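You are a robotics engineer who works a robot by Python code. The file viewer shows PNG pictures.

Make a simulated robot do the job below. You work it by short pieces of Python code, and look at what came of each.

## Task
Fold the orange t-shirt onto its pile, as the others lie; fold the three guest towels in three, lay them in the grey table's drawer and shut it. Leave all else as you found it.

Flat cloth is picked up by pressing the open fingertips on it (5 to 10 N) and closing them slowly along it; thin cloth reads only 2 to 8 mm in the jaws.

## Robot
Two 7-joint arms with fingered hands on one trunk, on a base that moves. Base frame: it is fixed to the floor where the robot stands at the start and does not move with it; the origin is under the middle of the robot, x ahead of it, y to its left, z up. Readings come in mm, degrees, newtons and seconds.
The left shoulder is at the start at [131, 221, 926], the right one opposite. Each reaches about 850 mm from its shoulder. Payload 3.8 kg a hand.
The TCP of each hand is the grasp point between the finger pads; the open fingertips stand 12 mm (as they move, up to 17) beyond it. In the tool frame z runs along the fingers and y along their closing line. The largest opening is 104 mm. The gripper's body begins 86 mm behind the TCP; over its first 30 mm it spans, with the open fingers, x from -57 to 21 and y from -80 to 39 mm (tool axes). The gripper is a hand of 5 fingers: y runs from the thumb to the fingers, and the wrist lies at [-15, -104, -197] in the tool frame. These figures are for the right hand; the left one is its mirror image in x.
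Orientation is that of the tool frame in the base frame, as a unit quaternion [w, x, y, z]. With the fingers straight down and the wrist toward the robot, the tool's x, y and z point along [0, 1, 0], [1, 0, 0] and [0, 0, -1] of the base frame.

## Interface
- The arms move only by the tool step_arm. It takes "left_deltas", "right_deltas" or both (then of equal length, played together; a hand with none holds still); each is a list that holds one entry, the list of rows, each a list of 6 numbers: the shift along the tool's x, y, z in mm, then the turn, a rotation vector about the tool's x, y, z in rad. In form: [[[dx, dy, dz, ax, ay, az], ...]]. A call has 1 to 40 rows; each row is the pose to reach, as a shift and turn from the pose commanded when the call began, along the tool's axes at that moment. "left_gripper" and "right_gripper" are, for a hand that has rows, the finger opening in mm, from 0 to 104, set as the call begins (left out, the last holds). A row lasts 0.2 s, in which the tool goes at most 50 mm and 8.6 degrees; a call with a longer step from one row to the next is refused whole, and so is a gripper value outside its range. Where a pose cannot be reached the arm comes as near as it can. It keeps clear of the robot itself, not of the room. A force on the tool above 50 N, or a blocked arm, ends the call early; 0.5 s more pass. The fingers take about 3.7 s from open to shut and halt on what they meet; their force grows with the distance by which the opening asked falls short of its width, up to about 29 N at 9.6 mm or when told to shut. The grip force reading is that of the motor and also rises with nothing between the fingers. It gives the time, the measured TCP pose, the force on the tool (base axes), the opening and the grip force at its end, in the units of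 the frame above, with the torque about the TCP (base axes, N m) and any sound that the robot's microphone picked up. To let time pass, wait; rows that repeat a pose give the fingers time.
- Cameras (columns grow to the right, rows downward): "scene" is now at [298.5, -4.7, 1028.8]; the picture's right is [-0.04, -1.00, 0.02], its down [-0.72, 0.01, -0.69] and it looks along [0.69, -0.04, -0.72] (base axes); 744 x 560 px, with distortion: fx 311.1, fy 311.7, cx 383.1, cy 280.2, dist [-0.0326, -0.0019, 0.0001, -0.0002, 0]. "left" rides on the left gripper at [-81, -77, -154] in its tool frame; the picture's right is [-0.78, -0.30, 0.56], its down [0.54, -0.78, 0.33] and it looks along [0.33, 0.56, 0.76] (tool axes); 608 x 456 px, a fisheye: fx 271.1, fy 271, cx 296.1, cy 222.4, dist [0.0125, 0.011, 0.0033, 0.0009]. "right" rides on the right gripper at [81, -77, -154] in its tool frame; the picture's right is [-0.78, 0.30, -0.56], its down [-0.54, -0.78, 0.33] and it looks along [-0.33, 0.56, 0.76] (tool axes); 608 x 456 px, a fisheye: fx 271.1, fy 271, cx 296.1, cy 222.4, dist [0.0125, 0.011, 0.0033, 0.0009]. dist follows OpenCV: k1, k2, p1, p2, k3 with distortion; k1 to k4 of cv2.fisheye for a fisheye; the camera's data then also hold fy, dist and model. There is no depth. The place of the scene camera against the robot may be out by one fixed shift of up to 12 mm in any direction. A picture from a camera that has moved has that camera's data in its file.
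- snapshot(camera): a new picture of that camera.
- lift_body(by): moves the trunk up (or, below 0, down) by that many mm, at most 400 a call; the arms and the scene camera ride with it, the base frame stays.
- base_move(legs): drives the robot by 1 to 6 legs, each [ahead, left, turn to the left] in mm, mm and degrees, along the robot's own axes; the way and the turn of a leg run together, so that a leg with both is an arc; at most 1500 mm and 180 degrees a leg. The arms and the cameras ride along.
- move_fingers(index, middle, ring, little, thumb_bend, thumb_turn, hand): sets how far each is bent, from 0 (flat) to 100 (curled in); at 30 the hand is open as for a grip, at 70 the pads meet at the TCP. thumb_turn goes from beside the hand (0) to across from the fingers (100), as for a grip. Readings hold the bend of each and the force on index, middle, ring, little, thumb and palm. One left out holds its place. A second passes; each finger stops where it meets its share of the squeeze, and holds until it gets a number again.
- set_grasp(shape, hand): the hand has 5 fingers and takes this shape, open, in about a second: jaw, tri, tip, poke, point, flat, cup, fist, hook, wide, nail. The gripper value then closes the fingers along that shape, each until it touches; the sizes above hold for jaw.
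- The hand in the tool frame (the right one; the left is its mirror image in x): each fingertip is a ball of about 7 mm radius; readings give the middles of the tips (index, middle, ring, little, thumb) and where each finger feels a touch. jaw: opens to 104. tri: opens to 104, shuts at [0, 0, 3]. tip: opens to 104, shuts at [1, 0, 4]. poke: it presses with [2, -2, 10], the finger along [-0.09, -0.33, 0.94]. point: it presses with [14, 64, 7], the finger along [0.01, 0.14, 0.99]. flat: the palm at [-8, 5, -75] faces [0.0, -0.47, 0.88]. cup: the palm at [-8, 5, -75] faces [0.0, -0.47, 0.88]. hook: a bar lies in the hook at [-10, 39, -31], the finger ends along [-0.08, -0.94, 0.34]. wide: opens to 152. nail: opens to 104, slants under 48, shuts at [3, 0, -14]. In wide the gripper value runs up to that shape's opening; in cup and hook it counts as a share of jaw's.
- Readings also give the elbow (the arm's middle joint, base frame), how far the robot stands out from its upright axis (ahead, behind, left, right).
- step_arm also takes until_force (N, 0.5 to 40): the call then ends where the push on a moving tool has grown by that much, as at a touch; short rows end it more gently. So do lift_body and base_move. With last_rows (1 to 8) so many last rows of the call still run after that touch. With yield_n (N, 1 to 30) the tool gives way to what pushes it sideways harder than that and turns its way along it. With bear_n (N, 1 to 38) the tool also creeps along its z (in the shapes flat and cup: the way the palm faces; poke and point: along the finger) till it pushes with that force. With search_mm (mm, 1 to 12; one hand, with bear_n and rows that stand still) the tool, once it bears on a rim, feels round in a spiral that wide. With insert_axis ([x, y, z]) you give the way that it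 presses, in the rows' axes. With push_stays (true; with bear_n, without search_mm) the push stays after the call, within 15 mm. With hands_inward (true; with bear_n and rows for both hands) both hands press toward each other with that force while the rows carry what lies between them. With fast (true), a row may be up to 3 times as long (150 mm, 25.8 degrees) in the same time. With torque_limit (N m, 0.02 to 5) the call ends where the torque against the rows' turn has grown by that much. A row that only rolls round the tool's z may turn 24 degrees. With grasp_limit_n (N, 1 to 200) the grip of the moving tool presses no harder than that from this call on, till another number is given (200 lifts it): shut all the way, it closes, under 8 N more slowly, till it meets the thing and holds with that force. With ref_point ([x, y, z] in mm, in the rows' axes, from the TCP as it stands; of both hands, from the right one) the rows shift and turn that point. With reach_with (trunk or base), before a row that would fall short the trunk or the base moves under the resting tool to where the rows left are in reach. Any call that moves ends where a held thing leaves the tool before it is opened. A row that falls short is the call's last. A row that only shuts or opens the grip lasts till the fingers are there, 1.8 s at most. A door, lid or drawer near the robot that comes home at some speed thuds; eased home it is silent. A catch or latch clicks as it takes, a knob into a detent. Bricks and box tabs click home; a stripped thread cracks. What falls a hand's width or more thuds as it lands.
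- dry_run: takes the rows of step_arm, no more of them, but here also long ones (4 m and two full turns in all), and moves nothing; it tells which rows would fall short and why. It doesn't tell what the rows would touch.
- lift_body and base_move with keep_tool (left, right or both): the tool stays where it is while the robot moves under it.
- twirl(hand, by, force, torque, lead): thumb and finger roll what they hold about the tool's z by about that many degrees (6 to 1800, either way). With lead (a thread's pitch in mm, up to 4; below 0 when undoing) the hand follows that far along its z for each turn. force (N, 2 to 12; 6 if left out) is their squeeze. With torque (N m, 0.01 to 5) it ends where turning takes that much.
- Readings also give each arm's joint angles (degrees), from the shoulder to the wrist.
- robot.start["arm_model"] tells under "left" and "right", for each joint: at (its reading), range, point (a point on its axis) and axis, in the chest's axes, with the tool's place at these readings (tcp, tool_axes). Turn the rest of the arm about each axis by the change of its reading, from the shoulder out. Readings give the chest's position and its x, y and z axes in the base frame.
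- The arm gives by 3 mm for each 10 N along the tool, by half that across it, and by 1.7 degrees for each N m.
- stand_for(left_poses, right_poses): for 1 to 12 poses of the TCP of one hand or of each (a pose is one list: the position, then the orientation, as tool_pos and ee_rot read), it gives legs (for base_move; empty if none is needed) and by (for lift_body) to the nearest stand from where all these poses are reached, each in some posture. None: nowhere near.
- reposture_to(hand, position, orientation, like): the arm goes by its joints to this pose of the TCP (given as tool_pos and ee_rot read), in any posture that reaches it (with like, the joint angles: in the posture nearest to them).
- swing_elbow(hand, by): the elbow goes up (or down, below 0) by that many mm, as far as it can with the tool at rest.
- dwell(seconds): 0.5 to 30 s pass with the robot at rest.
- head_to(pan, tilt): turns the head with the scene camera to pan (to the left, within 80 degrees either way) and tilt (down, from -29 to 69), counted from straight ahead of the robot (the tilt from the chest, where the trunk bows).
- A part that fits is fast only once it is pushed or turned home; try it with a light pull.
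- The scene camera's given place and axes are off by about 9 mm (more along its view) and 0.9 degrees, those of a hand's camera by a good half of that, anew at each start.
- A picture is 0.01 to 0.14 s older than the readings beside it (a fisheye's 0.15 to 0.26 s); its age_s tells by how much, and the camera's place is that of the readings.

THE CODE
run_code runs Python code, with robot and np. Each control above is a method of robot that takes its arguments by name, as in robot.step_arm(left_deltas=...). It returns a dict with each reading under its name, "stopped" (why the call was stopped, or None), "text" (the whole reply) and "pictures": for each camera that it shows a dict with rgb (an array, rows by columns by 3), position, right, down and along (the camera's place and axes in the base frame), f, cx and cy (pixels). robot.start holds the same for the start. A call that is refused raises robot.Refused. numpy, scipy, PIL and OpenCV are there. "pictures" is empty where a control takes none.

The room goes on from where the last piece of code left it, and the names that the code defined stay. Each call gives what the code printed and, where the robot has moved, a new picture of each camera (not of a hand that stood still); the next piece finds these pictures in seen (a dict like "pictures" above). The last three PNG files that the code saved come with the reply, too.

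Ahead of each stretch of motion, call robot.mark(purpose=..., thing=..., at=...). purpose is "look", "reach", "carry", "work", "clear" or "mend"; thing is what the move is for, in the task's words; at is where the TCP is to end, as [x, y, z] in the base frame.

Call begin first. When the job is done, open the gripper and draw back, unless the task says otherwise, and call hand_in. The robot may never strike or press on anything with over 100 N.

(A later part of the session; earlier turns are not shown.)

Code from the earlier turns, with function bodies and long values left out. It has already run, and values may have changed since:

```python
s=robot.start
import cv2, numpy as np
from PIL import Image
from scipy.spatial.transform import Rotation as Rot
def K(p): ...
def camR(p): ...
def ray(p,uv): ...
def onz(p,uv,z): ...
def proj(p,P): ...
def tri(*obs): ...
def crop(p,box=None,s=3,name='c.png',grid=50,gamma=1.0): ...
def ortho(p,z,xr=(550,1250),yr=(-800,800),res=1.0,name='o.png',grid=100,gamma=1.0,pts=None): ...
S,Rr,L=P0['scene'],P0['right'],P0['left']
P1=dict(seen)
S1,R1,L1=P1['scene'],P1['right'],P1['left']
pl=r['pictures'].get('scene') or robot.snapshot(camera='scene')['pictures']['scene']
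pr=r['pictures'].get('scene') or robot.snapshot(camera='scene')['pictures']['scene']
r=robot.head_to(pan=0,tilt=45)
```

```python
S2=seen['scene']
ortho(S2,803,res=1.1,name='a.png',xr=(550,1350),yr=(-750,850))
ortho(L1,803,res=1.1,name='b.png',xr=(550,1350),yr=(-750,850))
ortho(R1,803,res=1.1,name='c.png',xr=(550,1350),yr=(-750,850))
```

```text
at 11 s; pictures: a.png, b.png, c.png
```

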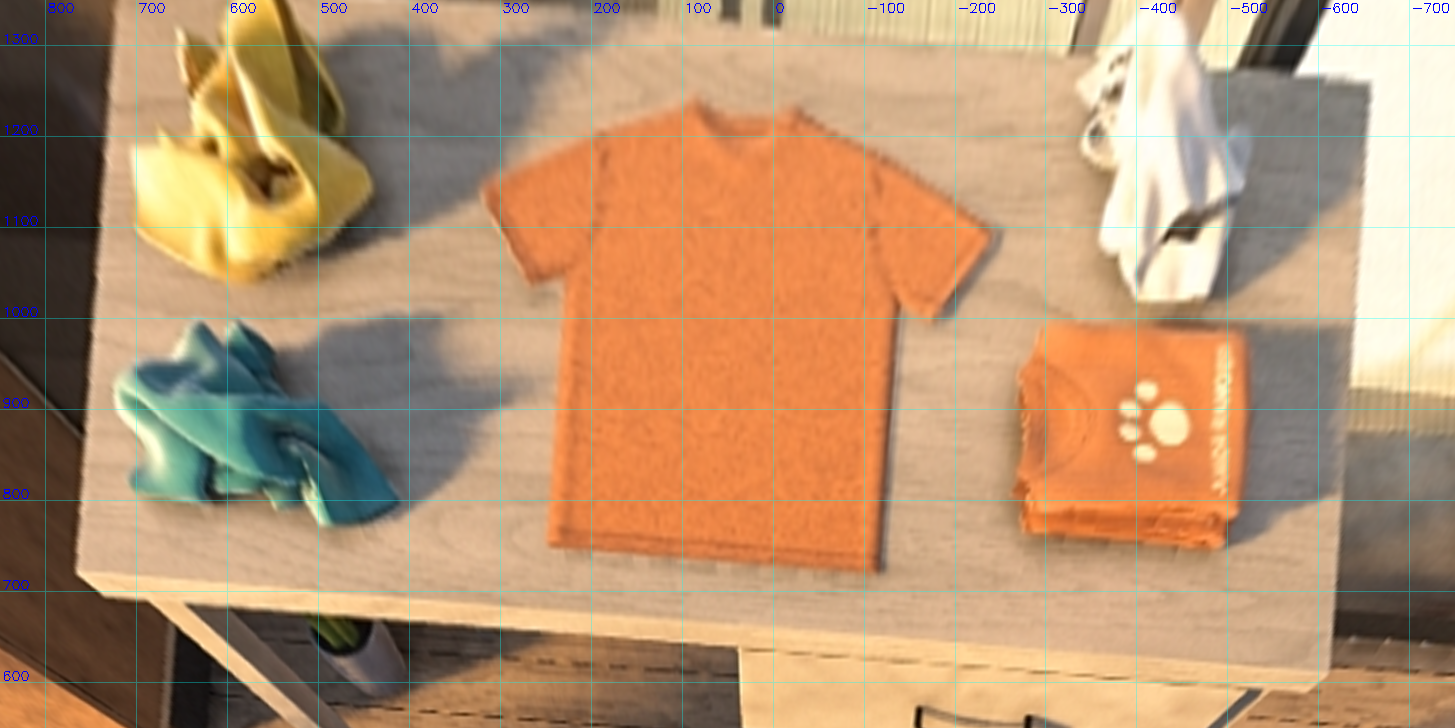

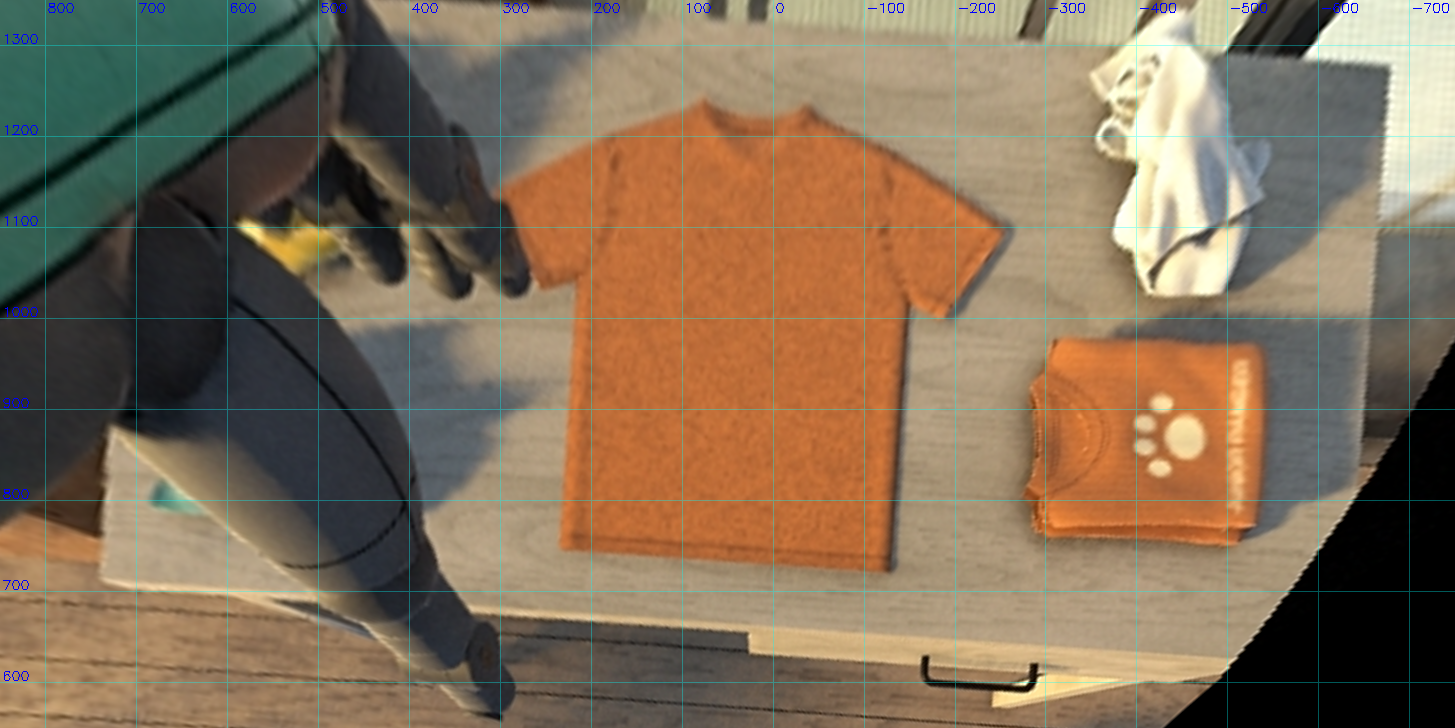

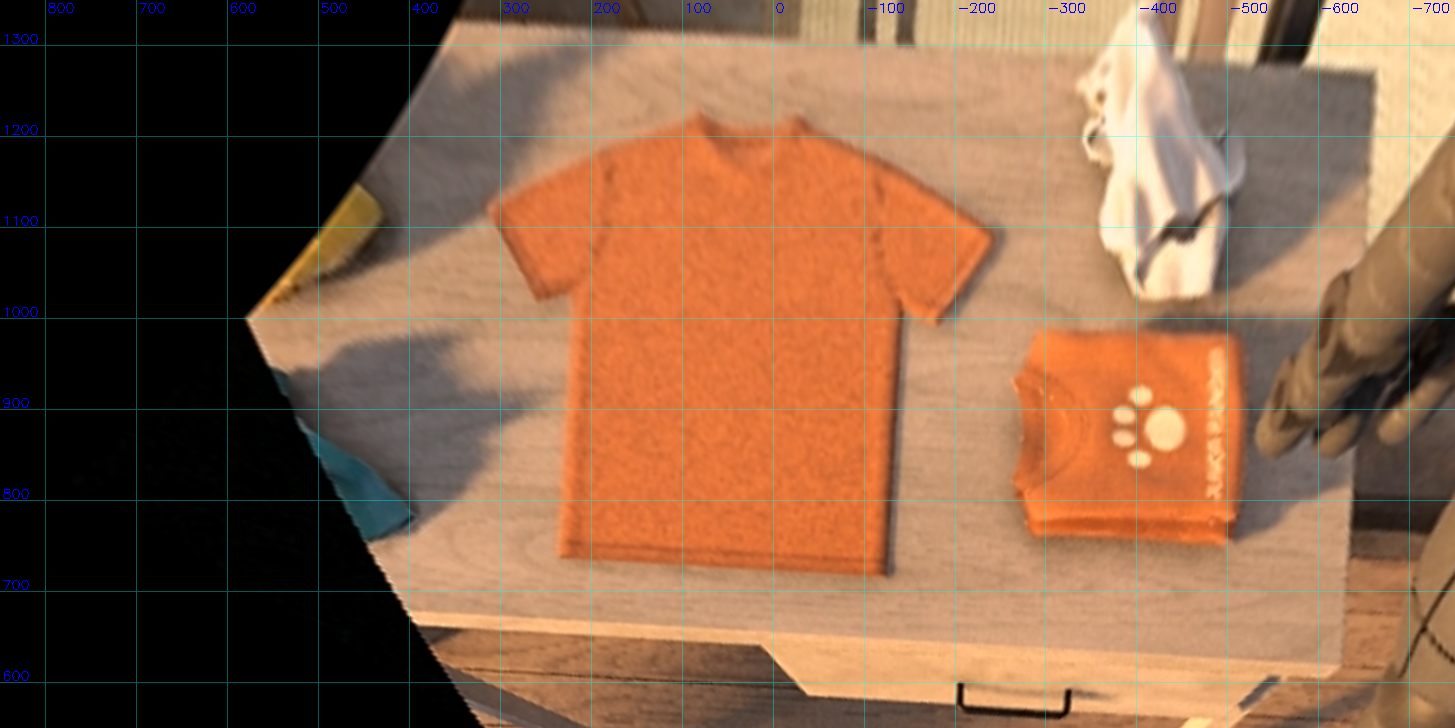

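```python
from scipy.optimize import least_squares
views={'S0':('scene',S),'S1':('scene',S1),'S2':('scene',S2),'L0':('left',L),'L1':('left',L1),'R0':('right',Rr),'R1':('right',R1),'Sl':('scene',pl),'Sr':('scene',pr)}
feat={'hemL':(243,748),'hemR':(-118,722),'slRt':(-240,1095),'slRb':(-175,998),'pitR':(-135,1018),'nkR':(-25,1230),'nkL':(85,1238),'slLt':(320,1140),'slLb':(268,1038),'pitL':(230,1045),'tFR':(-657,1257),'tNR':(-612,617),'tNL':(765,718)}
def patch(p,c,z,h=45,res=1.0):
    return ortho(p,z,xr=(c[0]-h,c[0]+h),yr=(c[1]-h,c[1]+h),res=res,name=None,grid=0)
rows=[]
for vn,(cam,p) in views.items():
    row=[]
    for fn,(y,x) in feat.items():
        a=patch(p,(x,y),803,h=40,res=0.75).copy()
        cv2.drawMarker(a,(53,53),(0,255,255),0,8,1)
        row.append(a)
    row=np.hstack(row);cv2.putText(row,vn,(2,14),0,.5,(0,0,255),2);rows.append(row)
Image.fromarray(np.vstack(rows)).save('a.png')
```

```text
at 11 s; pictures: a.png
```

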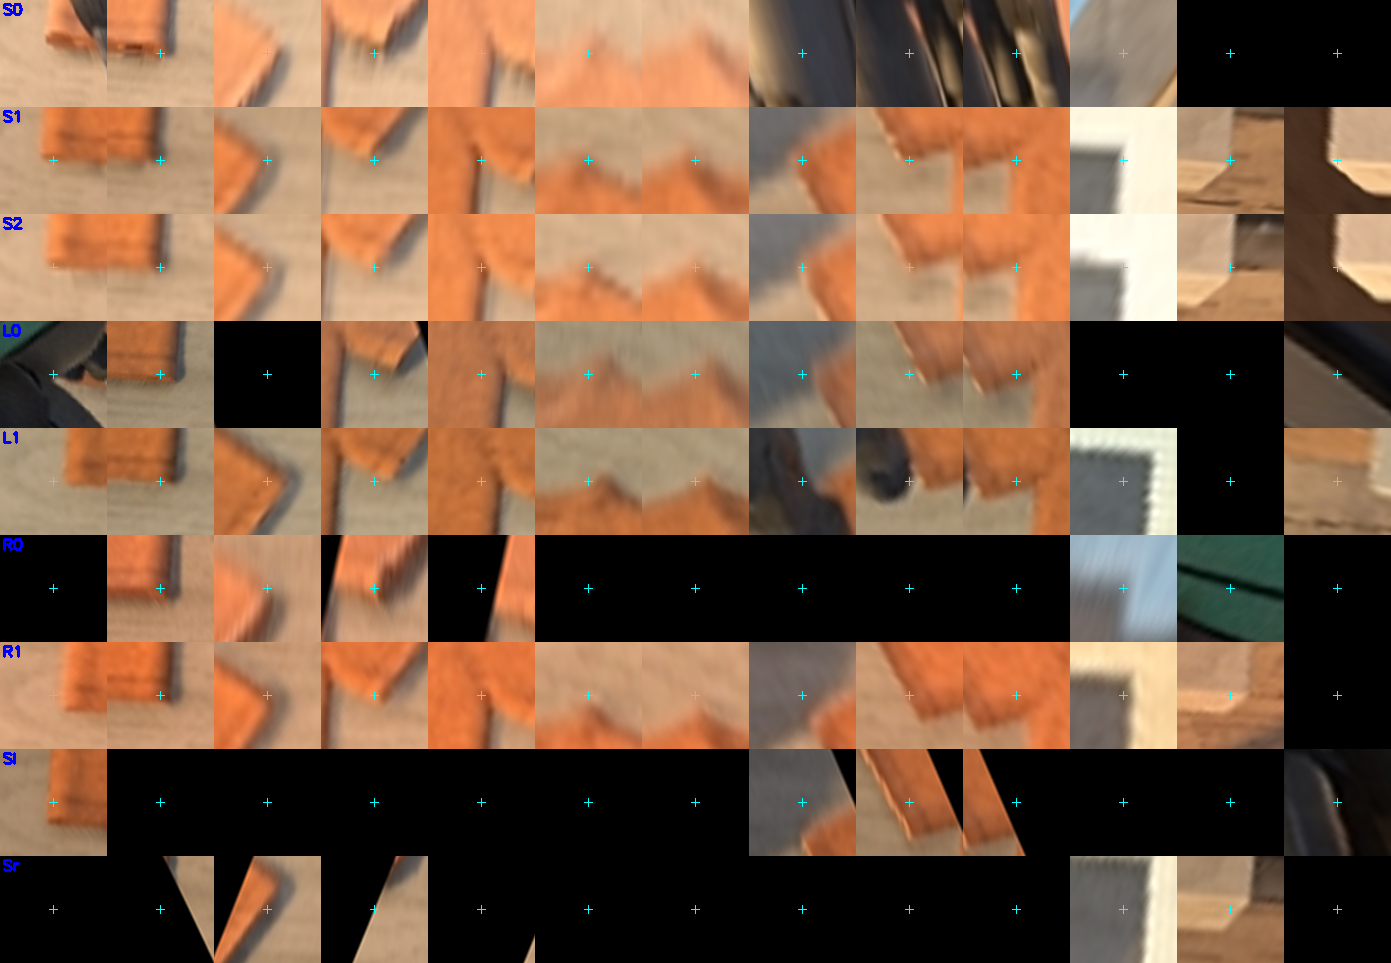

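```python
def q2R(q): return Rot.from_quat([q[1],q[2],q[3],q[0]]).as_matrix()
def R2q(M):
    q=Rot.from_matrix(M).as_quat(); return [float(q[3]),float(q[0]),float(q[1]),float(q[2])]
M={'hemL':dict(S0=(46,42),S1=(42,160),S2=(47,267),L1=(66,485),R1=(62,711),Sl=(48,824)),
'hemR':dict(S0=(167,53),S1=(158,162),S2=(162,268),L0=(174,381),L1=(174,482),R0=(169,599),R1=(171,702)),
'slRt':dict(S0=(281,50),S1=(262,160),S2=(267,269),L1=(284,481),R0=(270,597),R1=(269,706),Sr=(277,885)),
'slRb':dict(S0=(385,42),S1=(368,157),S2=(376,266),L0=(396,369),L1=(388,478),R0=(378,600),R1=(383,702)),
'nkR':dict(S0=(597,40),S1=(580,155),S2=(586,275),L0=(603,362),L1=(604,478),R1=(591,707)),
'nkL':dict(S0=(702,35),S1=(690,150),S2=(694,264),L0=(708,360),L1=(705,476),R1=(700,708)),
'slLt':dict(S1=(799,165),S2=(806,270),L0=(817,380),R1=(812,722),Sl=(803,843)),
'slLb':dict(S1=(903,159),S2=(912,266),L0=(926,386),L1=(927,490),R1=(924,722),Sl=(912,840)),
'tFR':dict(S1=(1124,148),S2=(1125,263),L1=(1151,453),R0=(1130,582),R1=(1134,678),Sr=(1149,861)),
'tNR':dict(S1=(1233,165),S2=(1233,272),R1=(1248,697),Sr=(1250,905)),
'tNL':dict(S1=(1330,162),S2=(1337,268),L1=(1371,487))}
vn=list(views);fnn=list(feat)
OBS=[]
for f,d in M.items():
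    for v,(px,py) in d.items():
        cx=px-107*fnn.index(f);cy=py-107*vn.index(v)
        y,x=feat[f]
        OBS.append((f,v,proj(views[v][1],[x+40-cy*.75,y+40-cx*.75,803])[0]))
X0={f:np.array([feat[f][1],feat[f][0],803.]) for f in M}
crop(S,(200,90,300,210),8,'a.png',grid=10)
crop(R1,(250,170,400,380),5,'b.png',grid=10)
crop(L1,(230,170,380,380),5,'c.png',grid=10)
for side,p,pos,q,tips in [('left',S,s['left_tool_pos'],s['left_ee_rot'],s['left_fingertips']),('right',Rr,s['right_tool_pos'],s['right_ee_rot'],s['right_fingertips']),('left',L,s['left_tool_pos'],s['left_ee_rot'],s['left_fingertips'])]:
    print(proj(p,np.array(tips)@q2R(q).T+pos).tolist())
```

```text
[[276.58008130831485, 133.8185369963969], [261.74730387933954, 135.0393778131852], [245.38993974840537, 130.9705832685251], [223.67163586005364, 113.71936403028019], [240.94715111427334, 190.18611595972015]]
[[307.9413530987223, 206.8671173006141], [323.18609106190837, 218.5651800312408], [341.18277768185504, 226.10641265339717], [369.3253515581904, 231.09525152790332], [267.1033534810217, 351.52256833044964]]
[[281.6957394485224, 208.0147361579425], [267.37728464412066, 218.74063371051253], [249.51781481358535, 226.75031722865273], [221.37445517964875, 233.04174093199552], [325.43877117194495, 353.3117546792167]]
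at 11 s; pictures: a.png, b.png, c.png
```

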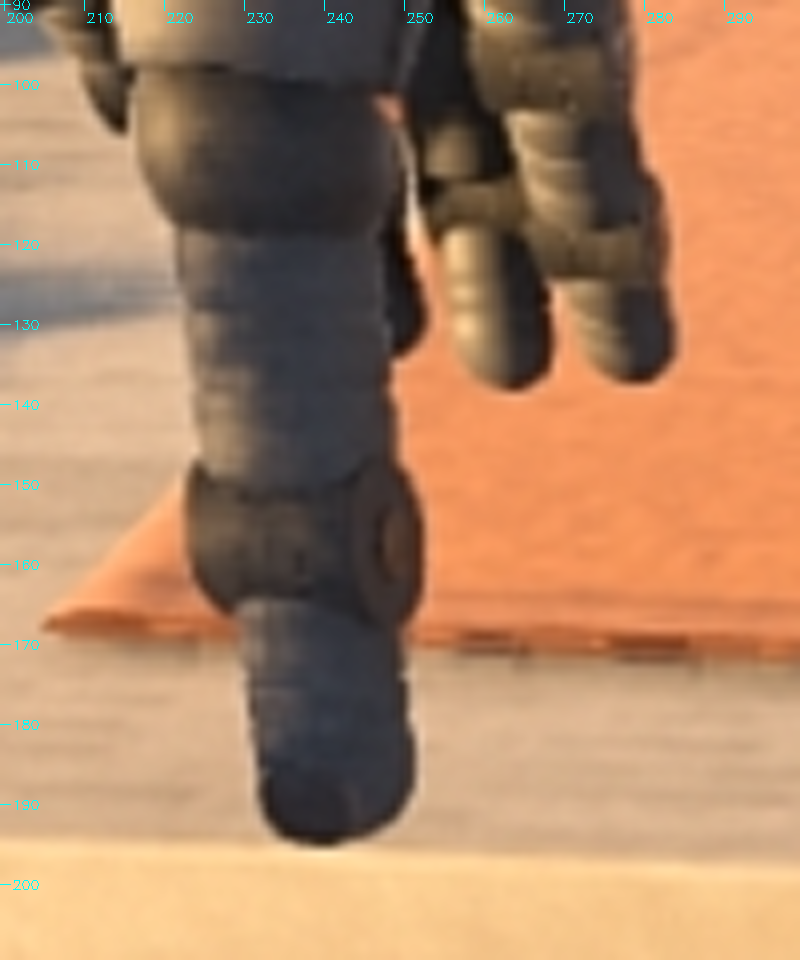

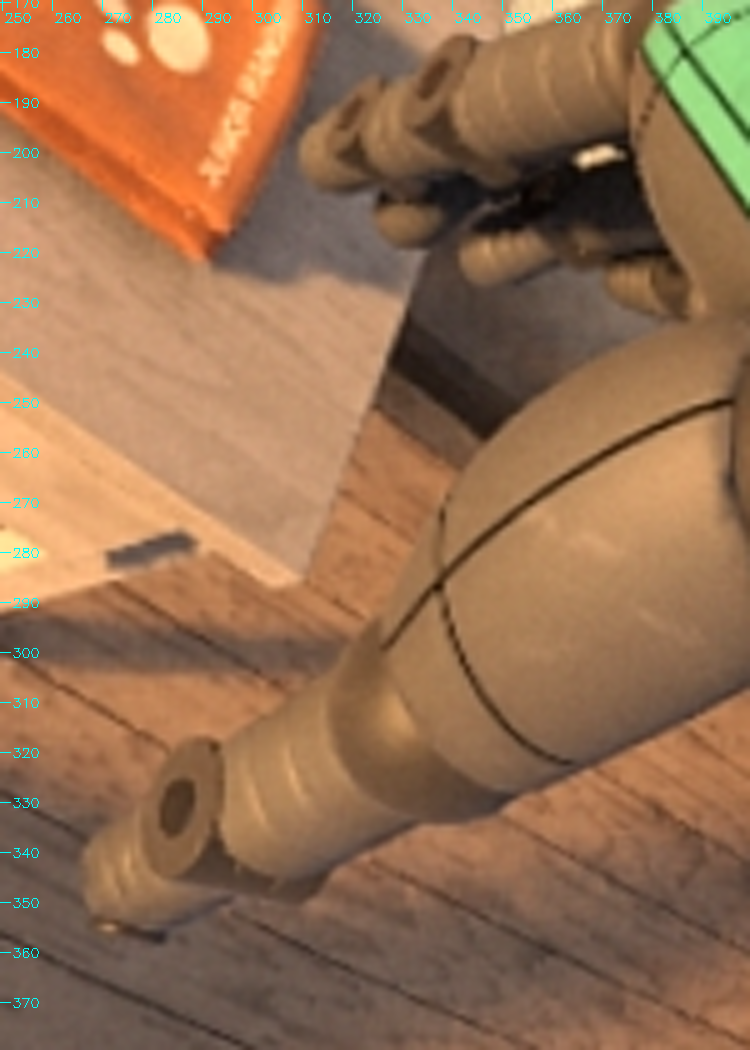

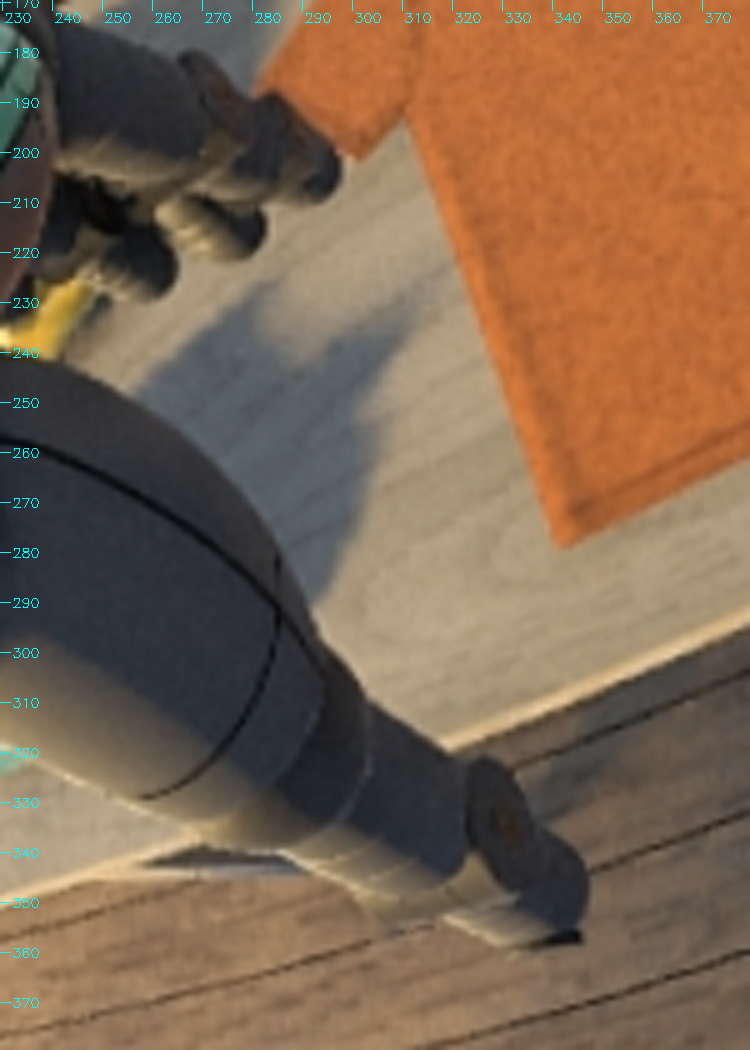

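```python
def corr(p,c):
    q=dict(p);Rm=camR(p)
    q['position']=np.array(p['position'],float)+Rm@c[:3]+(c[6:9] if len(c)>6 else 0)
    Rn=Rm@Rot.from_rotvec(np.radians(c[3:6])).as_matrix()
    q['right'],q['down'],q['along']=Rn[:,0],Rn[:,1],Rn[:,2]
    return q
def tipsW(rd,side): return np.array(rd[side+'_fingertips'])@q2R(rd[side+'_ee_rot']).T+rd[side+'_tool_pos']
TL=tipsW(s,'left');TR=tipsW(s,'right')
FIX=[('scene',S,TL[0],(277.3,131),2.5),('scene',S,TL[1],(262.3,132),2.5),('scene',S,TL[4],(241,185.5),2.5),
('right',Rr,TR[0],(316.3,200.8),1),('right',Rr,TR[1],(330.5,213),1),('right',Rr,TR[2],(348,220.3),1),('right',Rr,TR[4],(275,346),1.5),
('left',L,TL[0],(290.8,203.3),1),('left',L,TL[1],(276,215),1),('left',L,TL[2],(258,222.7),1),('left',L,TL[4],(337,349.5),1.5)]
fl=list(M)
def unpack(x):
    C={'scene':x[0:6],'left':x[6:12],'right':x[12:18]}
    V={v:x[18+6*i:24+6*i] for i,v in enumerate(vn)}
    o=18+6*len(vn)
    X={f:x[o+3*i:o+3*i+3] for i,f in enumerate(fl)}
    return C,V,X
def res(x):
    C,V,X=unpack(x);r=[]
    pc={v:corr(corr(views[v][1],C[views[v][0]]),V[v]) for v in vn}
    for f,v,uv in OBS: r+=list((proj(pc[v],X[f])[0]-uv)/0.7)
    for cam,p,P,uv,sg in FIX: r+=list((proj(corr(p,C[cam]),P)[0]-uv)/sg)
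    r+=list(C['scene']/[6,6,8,.6,.6,.6])+list(C['left']/[3.5,3.5,4,.4,.4,.4])+list(C['right']/[3.5,3.5,4,.4,.4,.4])
    for v in vn: r+=list(V[v]/([1,1,1,.1,.1,.1] if v[0]=='S' else [2,2,2,.25,.25,.25]))
    zs=[X[f][2] for f in fl if f[0]!='t'];zt=[X[f][2] for f in fl if f[0]=='t']
    r+=list((np.array(zs)-np.mean(zs))/1.5)+list((np.array(zt)-np.mean(zt))/.5)+[(np.mean(zs)-np.mean(zt)-4)/2]
    return np.array(r)
x0=np.r_[np.zeros(18+6*len(vn)),np.concatenate([X0[f] for f in fl])]
sol=least_squares(res,x0,loss='soft_l1')
CAL,V,X=unpack(sol.x)
np.set_printoptions(precision=2)
print(CAL);print(V);print(X);print(np.sqrt(np.mean(res(sol.x)[:2*len(OBS)]**2))*.7)
np.set_printoptions(precision=1)
def cam(p,name): return corr(p,CAL[name])
def look(name): return cam(robot.snapshot(camera=name)['pictures'][name],name)
```

```text
{'scene': array([-0.34,  3.85, -1.03, -0.08,  0.18, -0.49]), 'left': array([-7.41,  0.97,  0.01, -0.62,  0.06,  0.17]), 'right': array([-5.02,  4.59,  0.13,  0.04, -0.21,  0.42])}
{'S0': array([-0.19,  0.43,  0.32, -0.02, -0.07, -0.07]), 'S1': array([ 0.04,  0.19,  0.19, -0.02,  0.  ,  0.02]), 'S2': array([-0.01,  0.2 , -0.24, -0.  ,  0.02,  0.05]), 'L0': array([ 0.79,  0.52,  0.  , -0.12,  0.05,  0.06]), 'L1': array([ 0.43,  0.14, -0.93, -0.03,  0.16,  0.05]), 'R0': array([ 1.53, -1.69, -0.51,  0.21,  0.05,  0.12]), 'R1': array([ 0.79, -1.34, -0.79,  0.06,  0.13,  0.07]), 'Sl': array([ 0.08, -0.11, -0.06,  0.01,  0.05, -0.02]), 'Sr': array([-0.1 ,  0.07, -0.01, -0.01, -0.01, -0.02])}
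{'hemL': array([738.02, 242.32, 803.71]), 'hemR': array([ 715.82, -121.34,  802.  ]), 'slRt': array([1085.12, -241.89,  803.86]), 'slRb': array([ 991.34, -177.42,  803.64]), 'nkR': array([1220.26,  -25.96,  802.93]), 'nkL': array([1230.5 ,   83.64,  802.71]), 'slLt': array([1123.18,  314.78,  803.11]), 'slLb': array([1022.55,  262.2 ,  803.12]), 'tFR': array([1268.87, -666.18,  799.02]), 'tNR': array([ 612.53, -622.43,  799.04]), 'tNL': array([706.91, 756.66, 799.01])}
0.3004190219229902
at 11 s; pictures: none, as the robot has not moved
```

```python
ZT=799.
TO=np.array([659.7,67.1,ZT]);TH=np.radians(-3.92)
RT=np.array([[np.cos(TH),-np.sin(TH),0],[np.sin(TH),np.cos(TH),0],[0,0,1]])
def W(p): return np.array(p,float)@RT.T+TO      # table -> base
def T(p): return (np.array(p,float)-TO)@RT      # base -> table
def tcam(p):
    q=dict(p);q['position']=T(p['position'])
    for k in('right','down','along'): q[k]=np.array(p[k])@RT
    return q
PC={v:tcam(corr(corr(views[v][1],CAL[views[v][0]]),V[v])) for v in vn}
for f in X: print(f,T(X[f]))
ims=[]
for z in (30,40,50):
    row=[]
    for v in ('S0','S2','L1','R1','Sr'):
        ortho(PC[v],z,xr=(80,380),yr=(-620,-320),res=1,name='t.png',grid=50);row.append(np.array(Image.open('t.png')))
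    ims.append(np.hstack(row))
Image.fromarray(np.vstack(ims)).save('a.png')
print('handle L',tri((PC['S0'],(491,265)),(PC['R0'],(208,114)),(PC['L0'],(538,151))))
print('handle R',tri((PC['S0'],(580,269)),(PC['R0'],(276,168))))
print('drawer BL',tri((PC['S0'],(348,288)),(PC['R0'],(109,71)),(PC['L0'],(414,241))))
print('drawer TL',tri((PC['S0'],(343,219)),(PC['L0'],(390,210))))
crop(S,(330,200,744,330),3.5,'b.png')
crop(pr,(0,330,300,560),4.5,'c.png')
```

```text
hemL [ 66.2 180.2   4.7]
hemR [  68.9 -184.2    3. ]
slRt [ 445.5 -279.2    4.9]
slRb [ 347.6 -221.3    4.6]
nkR [565.6 -54.5   3.9]
nkL [568.3  55.5   3.7]
slLt [445.5 278.8   4.1]
slLb [348.7 219.4   4.1]
tFR [ 657.9 -689.9    0. ]
tNR [   0.1 -691.1    0. ]
tNL [ -0.  691.2   0. ]
handle L (array([  -3.1, -259.6, -100.9]), [0.8, 1.5, 1.1])
handle R (array([  -4.9, -397.8,  -98.6]), [0.4, 0.4])
drawer BL (array([   1.1,  -32.7, -172.3]), [1.8, 1.9, 1.0])
drawer TL (array([ -0.7, -31.9, -29.2]), [0.9, 0.9])
at 11 s; pictures: a.png, b.png, c.png
```

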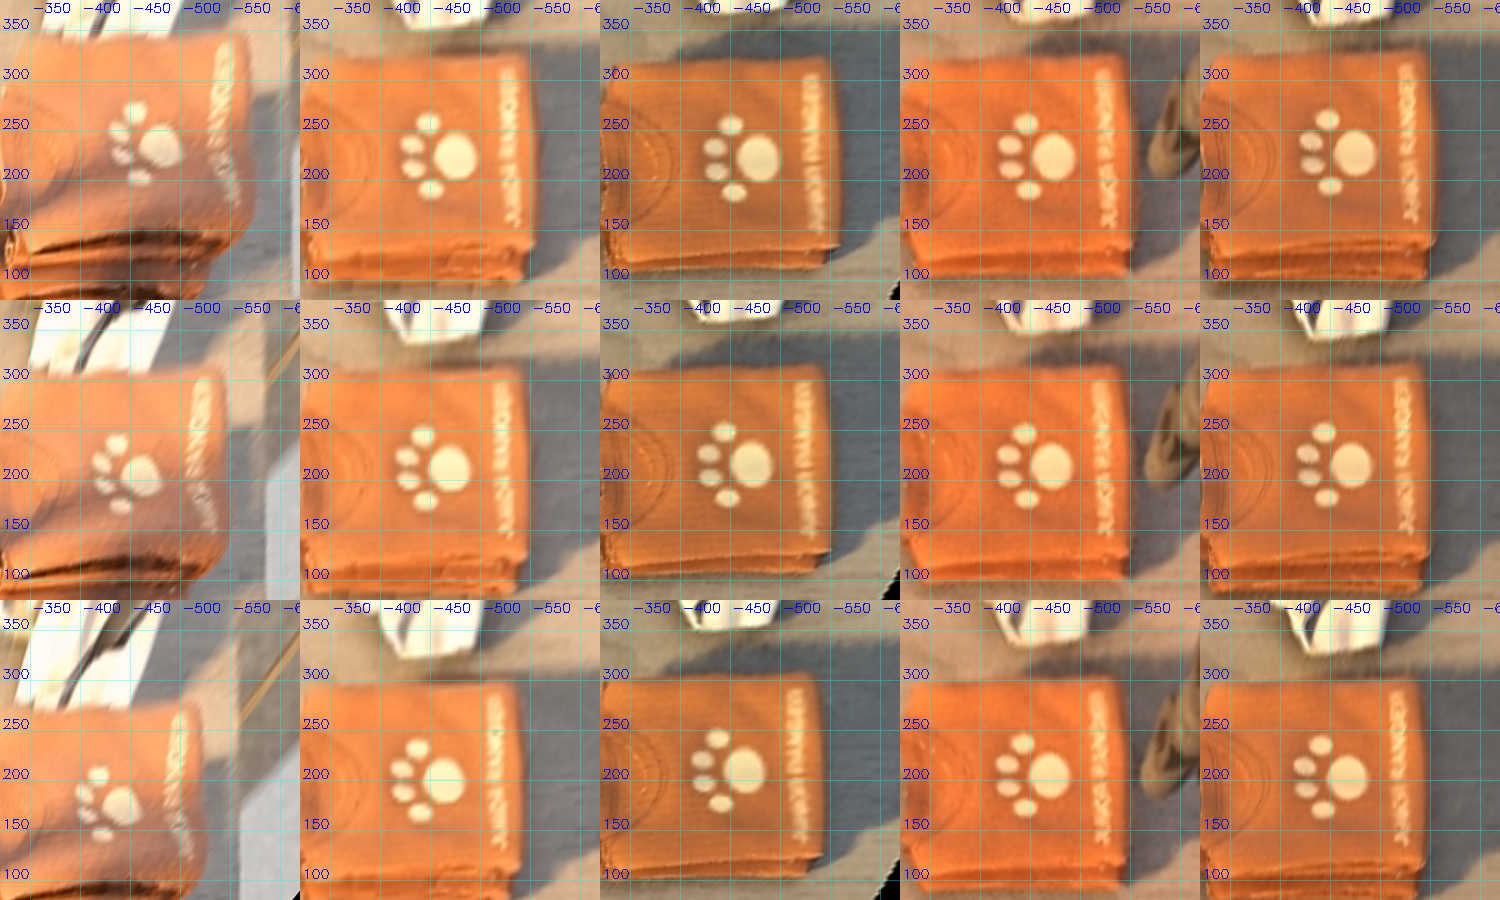

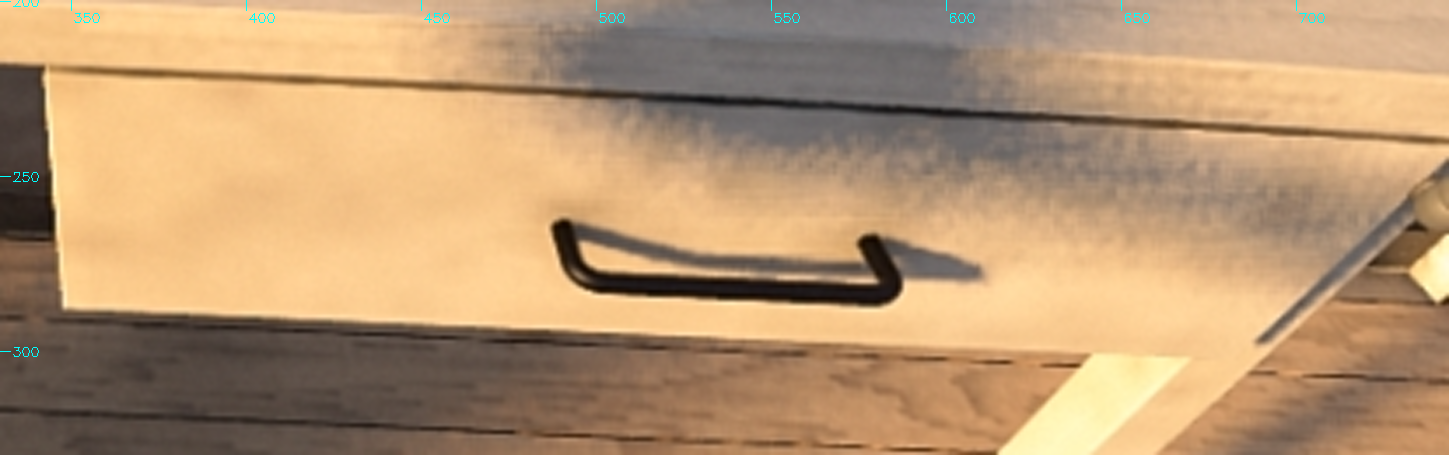

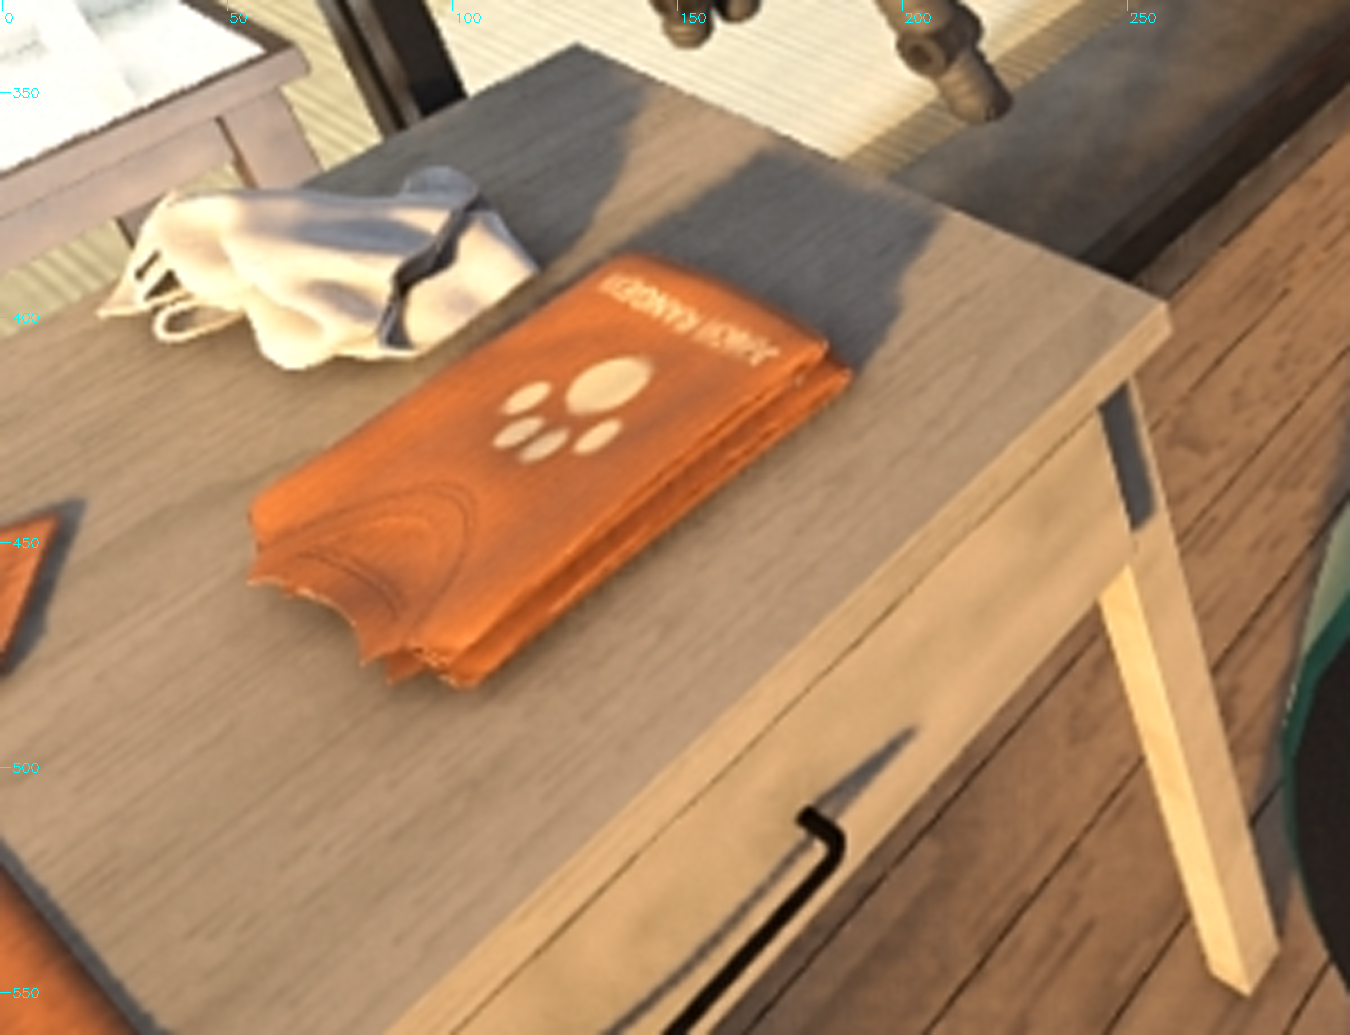

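```python
AM=s['arm_model']
def fk(side,q):
    m=AM[side];Rm=np.eye(3);t=np.zeros(3);pts=[];axs=[]
    for i in range(7):
        p=np.array(m['point'][i]);a=np.array(m['axis'][i]);a=a/np.linalg.norm(a)
        pts.append(Rm@p+t);axs.append(Rm@a)
        th=np.radians(q[i]-m['at'][i]);Kx=np.array([[0,-a[2],a[1]],[a[2],0,-a[0]],[-a[1],a[0],0]])
        Ri=np.eye(3)+np.sin(th)*Kx+(1-np.cos(th))*Kx@Kx
        t=Rm@(p-Ri@p)+t;Rm=Rm@Ri
    return Rm@np.array(m['tcp'])+t,Rm@np.array(m['tool_axes']).T,np.array(pts),np.array(axs)
rd=robot.dwell(seconds=0.5) if False else None
last=r
def chestof(rd): return np.array(rd['chest position'],float),np.array(rd['chest axes'],float).T
c,Rc=chestof(last)
for sd in('left','right'):
    p,Rm,pts,_=fk(sd,last[sd+'_joint angles']);print(Rc@p+c,last[sd+'_tool_pos'],R2q(Rc@Rm),Rc@pts[3]+c,last[sd+'_elbow'])
a=np.hstack([cv2.resize(Rr['rgb'][256:456,0:200],None,fx=3,fy=3),cv2.resize(R1['rgb'][256:456,0:200],None,fx=3,fy=3)])
b=np.hstack([cv2.resize(L['rgb'][256:456,408:608],None,fx=3,fy=3),cv2.resize(L1['rgb'][256:456,408:608],None,fx=3,fy=3)])
Image.fromarray((255*(np.vstack([a,b])/255.)**.6).astype(np.uint8)).save('a.png')
def Rtool(yaw=0,tilt=0,roll=0):
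    # table frame. yaw: heading of tool y from +u (deg, to the left). tilt>0: fingers swing toward tool y (wrist sinks on the thumb side). roll about tool y
    R0=np.array([[0,1,0],[1,0,0],[0,0,-1.]]).T
    return Rot.from_euler('z',yaw,degrees=True).as_matrix()@R0@Rot.from_euler('x',-tilt,degrees=True).as_matrix()@Rot.from_euler('y',roll,degrees=True).as_matrix()
def pose7(p,Rm): return [float(v) for v in W(p)]+R2q(RT@Rm)
lp=[pose7((430,255,12),Rtool(-90)),pose7((430,-60,30),Rtool(-90,-50)),pose7((540,75,15),Rtool(0)),pose7((90,75,40),Rtool(0,30)),pose7((85,-160,12),Rtool(-90))]
rp=[pose7((430,-255,12),Rtool(90)),pose7((430,60,30),Rtool(90,-50)),pose7((540,-75,15),Rtool(0)),pose7((90,-75,40),Rtool(0,30)),pose7((85,160,12),Rtool(90))]
print(robot.stand_for(left_poses=lp,right_poses=rp)['text'])
print(robot.stand_for(left_poses=[pose7((640,75,15),Rtool(0))],right_poses=[pose7((640,-75,15),Rtool(0))])['text'])
print(robot.stand_for(left_poses=[pose7((800,75,15),Rtool(0))],right_poses=[pose7((800,-75,15),Rtool(0))])['text'])
```

```text
[ 588.5  101.2 1276.8] [588.9, 101.5, 1277.1] [0.003410876764215905, 0.7063092615358774, 0.7078887188958567, 0.003025664939381725] [ 283.2  323.4 1312.1] [283.1, 323.1, 1313.0]
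[ 418.3 -344.1 1237.9] [418.8, -344.4, 1237.6] [-0.004286320537951539, 0.7050816123951, 0.7091043881587403, -0.0035375150304167336] [  30.9 -513.  1375.7] [31.1, -512.8, 1376.2]
legs: None
by: None
legs: [[600.0, 300.0, 0.0], [0.0, 0.0, -15.0]]
by: -300.0
legs: None
by: None
at 11 s; pictures: scene, a.png
```

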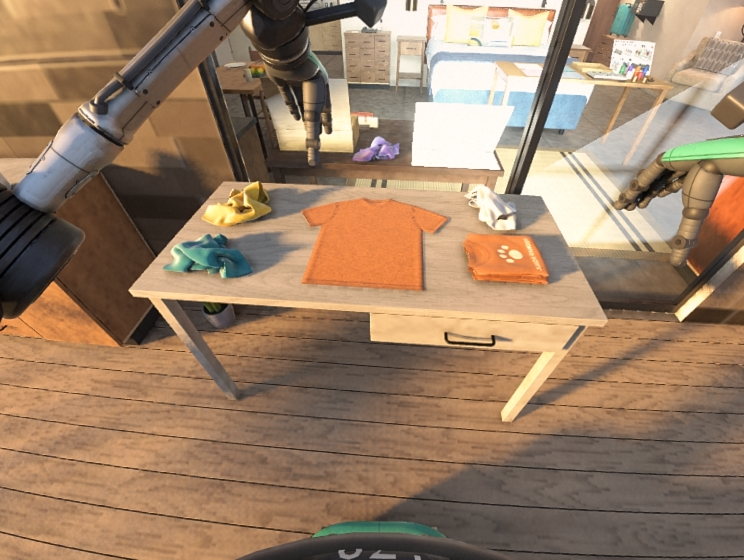

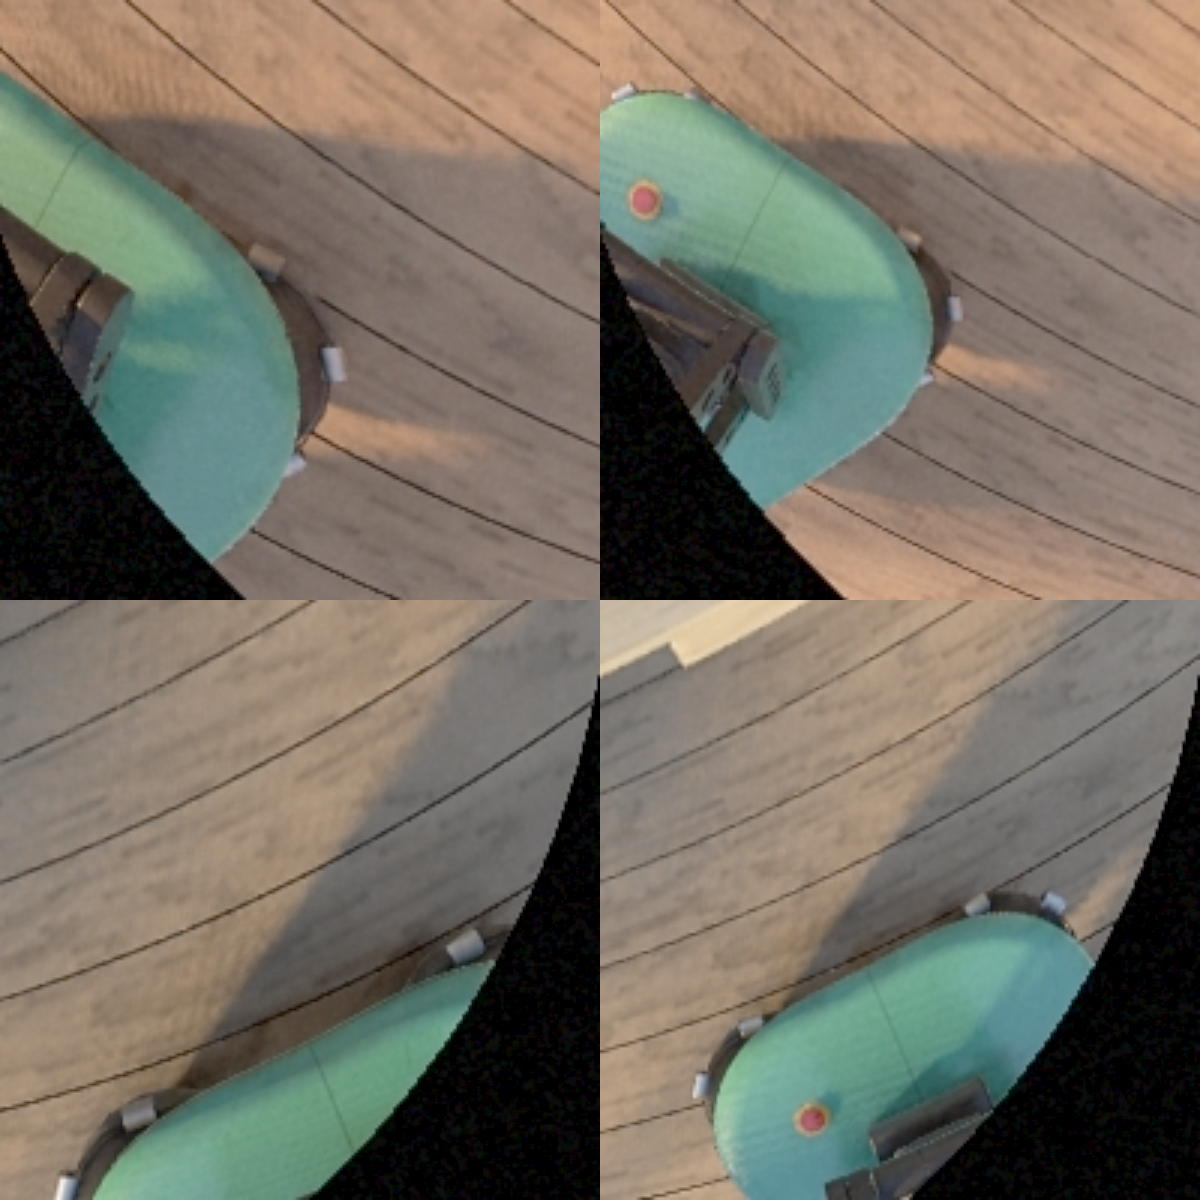

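```python
LO=np.array([r_[0] for r_ in AM['left']['range']]);HI=np.array([r_[1] for r_ in AM['left']['range']])
def ik(side,p,Rm,q0,iters=60,margin=4,center=0.0):
    q=np.array(q0,float);mid=(LO+HI)/2;rng=(HI-LO)/2
    for it in range(iters):
        pp,RR,pts,axs=fk(side,q)
        e=np.r_[p-pp,Rot.from_matrix(Rm@RR.T).as_rotvec()*200]
        J=np.vstack([np.cross(axs,pp-pts).T,axs.T*200])
        w=np.ones(7)
        for k in range(2):
            Jw=J*w;Ji=(Jw.T@np.linalg.inv(Jw@Jw.T+100*np.eye(6)))*w[:,None]
            dq=Ji@e
            if center and it<iters-10:
                g=-((q-mid)/rng)**5*center
                dq+=(np.eye(7)-Ji@J)@(g*w)
            dq=np.degrees(dq);m=np.abs(dq).max()
            if m>15:dq*=15/m
            hit=((q+dq<LO+margin)|(q+dq>HI-margin))
            if not hit.any():break
            w[hit]=0.02
        q=np.clip(q+dq,LO+margin,HI-margin)
        if not center and np.linalg.norm(e)<0.3:break
    pp,RR,pts,axs=fk(side,q)
    return q,np.linalg.norm(p-pp),np.degrees(np.linalg.norm(Rot.from_matrix(Rm@RR.T).as_rotvec())),pts
def chestT(u,v,yaw,zc,pitch):
    Rz=Rot.from_euler('z',yaw,degrees=True).as_matrix();Ry=Rot.from_euler('y',pitch,degrees=True).as_matrix()
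    return np.array([u,v,zc-ZT-287])+Rz@(np.array([-30,0,0])+Ry@[0,0,287]),Rz@Ry
SEED=[60,45,-50,90,50,-70,40]
def testposes(ch,side,poses,q0=SEED,verbose=True):
    c,Rc=ch;q=np.array(q0,float);out=[]
    for p,Rm in poses:
        q,ep,er,pts=ik(side,Rc.T@(np.array(p,float)-c),Rc.T@Rm,q,center=0.15,iters=45)
        el=Rc@pts[3]+c
        out.append((ep,er))
        if verbose: print(side,np.array(p),'err %.0f %.1f'%(ep,er),np.round(q).astype(int),'elbow',np.round(el).astype(int))
    return out
for st in [(-220,0,0,1150,5),(-220,0,0,1080,12)]:
    ch=chestT(*st);print(st,ch[0])
    testposes(ch,'left',[((430,255,12),Rtool(-90)),((430,100,170),Rtool(-90,-25)),((430,-60,30),Rtool(-90,-50)),((430,-60,30),Rtool(-90,-25)),((430,-60,30),Rtool(-45,-40)),((540,75,15),Rtool(0)),((540,75,15),Rtool(0,15)),((300,75,200),Rtool(0,20)),((90,75,40),Rtool(0,30)),((85,-160,12),Rtool(-90)),((85,-20,25),Rtool(-90,35))])
```

```text
(-220, 0, 0, 1150, 5) [-225.     0.   349.9]
left [430 255  12] err 17 5.4 [  77   18  -48   15   88  -83 -101] elbow [ 91 291 278]
left [430 100 170] err 15 1.7 [ 94   0 -64  22  76 -93 -70] elbow [107 197 355]
left [430 -60  30] err 53 16.2 [ 85 -19 -90  19  72 -74 -52] elbow [ 77  98 300]
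left [430 -60  30] err 32 9.9 [ 86 -15 -90  15  95 -67 -62] elbow [ 86 118 303]
left [430 -60  30] err 49 15.5 [ 86 -17 -90  14  82 -70 -13] elbow [ 82 108 305]
left [540  75  15] err 16 3.6 [ 81  -4 -81  14  60 -41  28] elbow [ 96 170 280]
left [540  75  15] err 0 0.0 [ 76   5 -81  33  34 -36  51] elbow [ 93 215 255]
left [300  75 200] err 0 0.0 [ 83  44 -78 124  30 -85  77] elbow [ 41 403 305]
left [90 75 40] err 16 3.5 [ 21  44 -84 140 -49 -93  82] elbow [-119  403  126]
left [  85 -160   12] err 0 0.0 [ 64  16 -86 106  62 -57  -2] elbow [ 64 272 201]
left [ 85 -20  25] err 0 0.0 [ 28  53 -57 120 112 -35 -72] elbow [-95 440 174]
(-220, 0, 0, 1080, 12) [-190.3    0.   274.7]
left [430 255  12] err 0 0.0 [ 87  25 -53  29  94 -93 -90] elbow [118 325 213]
left [430 100 170] err 0 0.0 [ 110    1  -72   23   88 -100  -67] elbow [137 199 317]
left [430 -60  30] err 37 11.3 [ 99 -19 -88  22  75 -86 -50] elbow [115  98 255]
left [430 -60  30] err 15 4.9 [101 -14 -90  20  98 -78 -57] elbow [125 124 260]
left [430 -60  30] err 33 10.5 [101 -17 -90  18  87 -82 -11] elbow [120 110 261]
left [540  75  15] err 0 0.0 [ 94   8 -84  39  60 -57  38] elbow [140 233 231]
left [540  75  15] err 0 0.0 [ 88  19 -81  62  34 -52  58] elbow [126 289 200]
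left [300  75 200] err 0 0.0 [107  45 -79 128  45 -90  79] elbow [ 73 408 292]
left [90 75 40] err 69 10.0 [ 123  -14 -127  140   55 -111  165] elbow [114 126 349]
left [  85 -160   12] err 0 0.0 [ 148   -8 -131  116   33    3   94] elbow [ 61 156 458]
left [ 85 -20  25] err 0 0.0 [  99   63 -117  136  -19   13   82] elbow [  3 470 246]
at 11 s; pictures: none, as the robot has not moved
```

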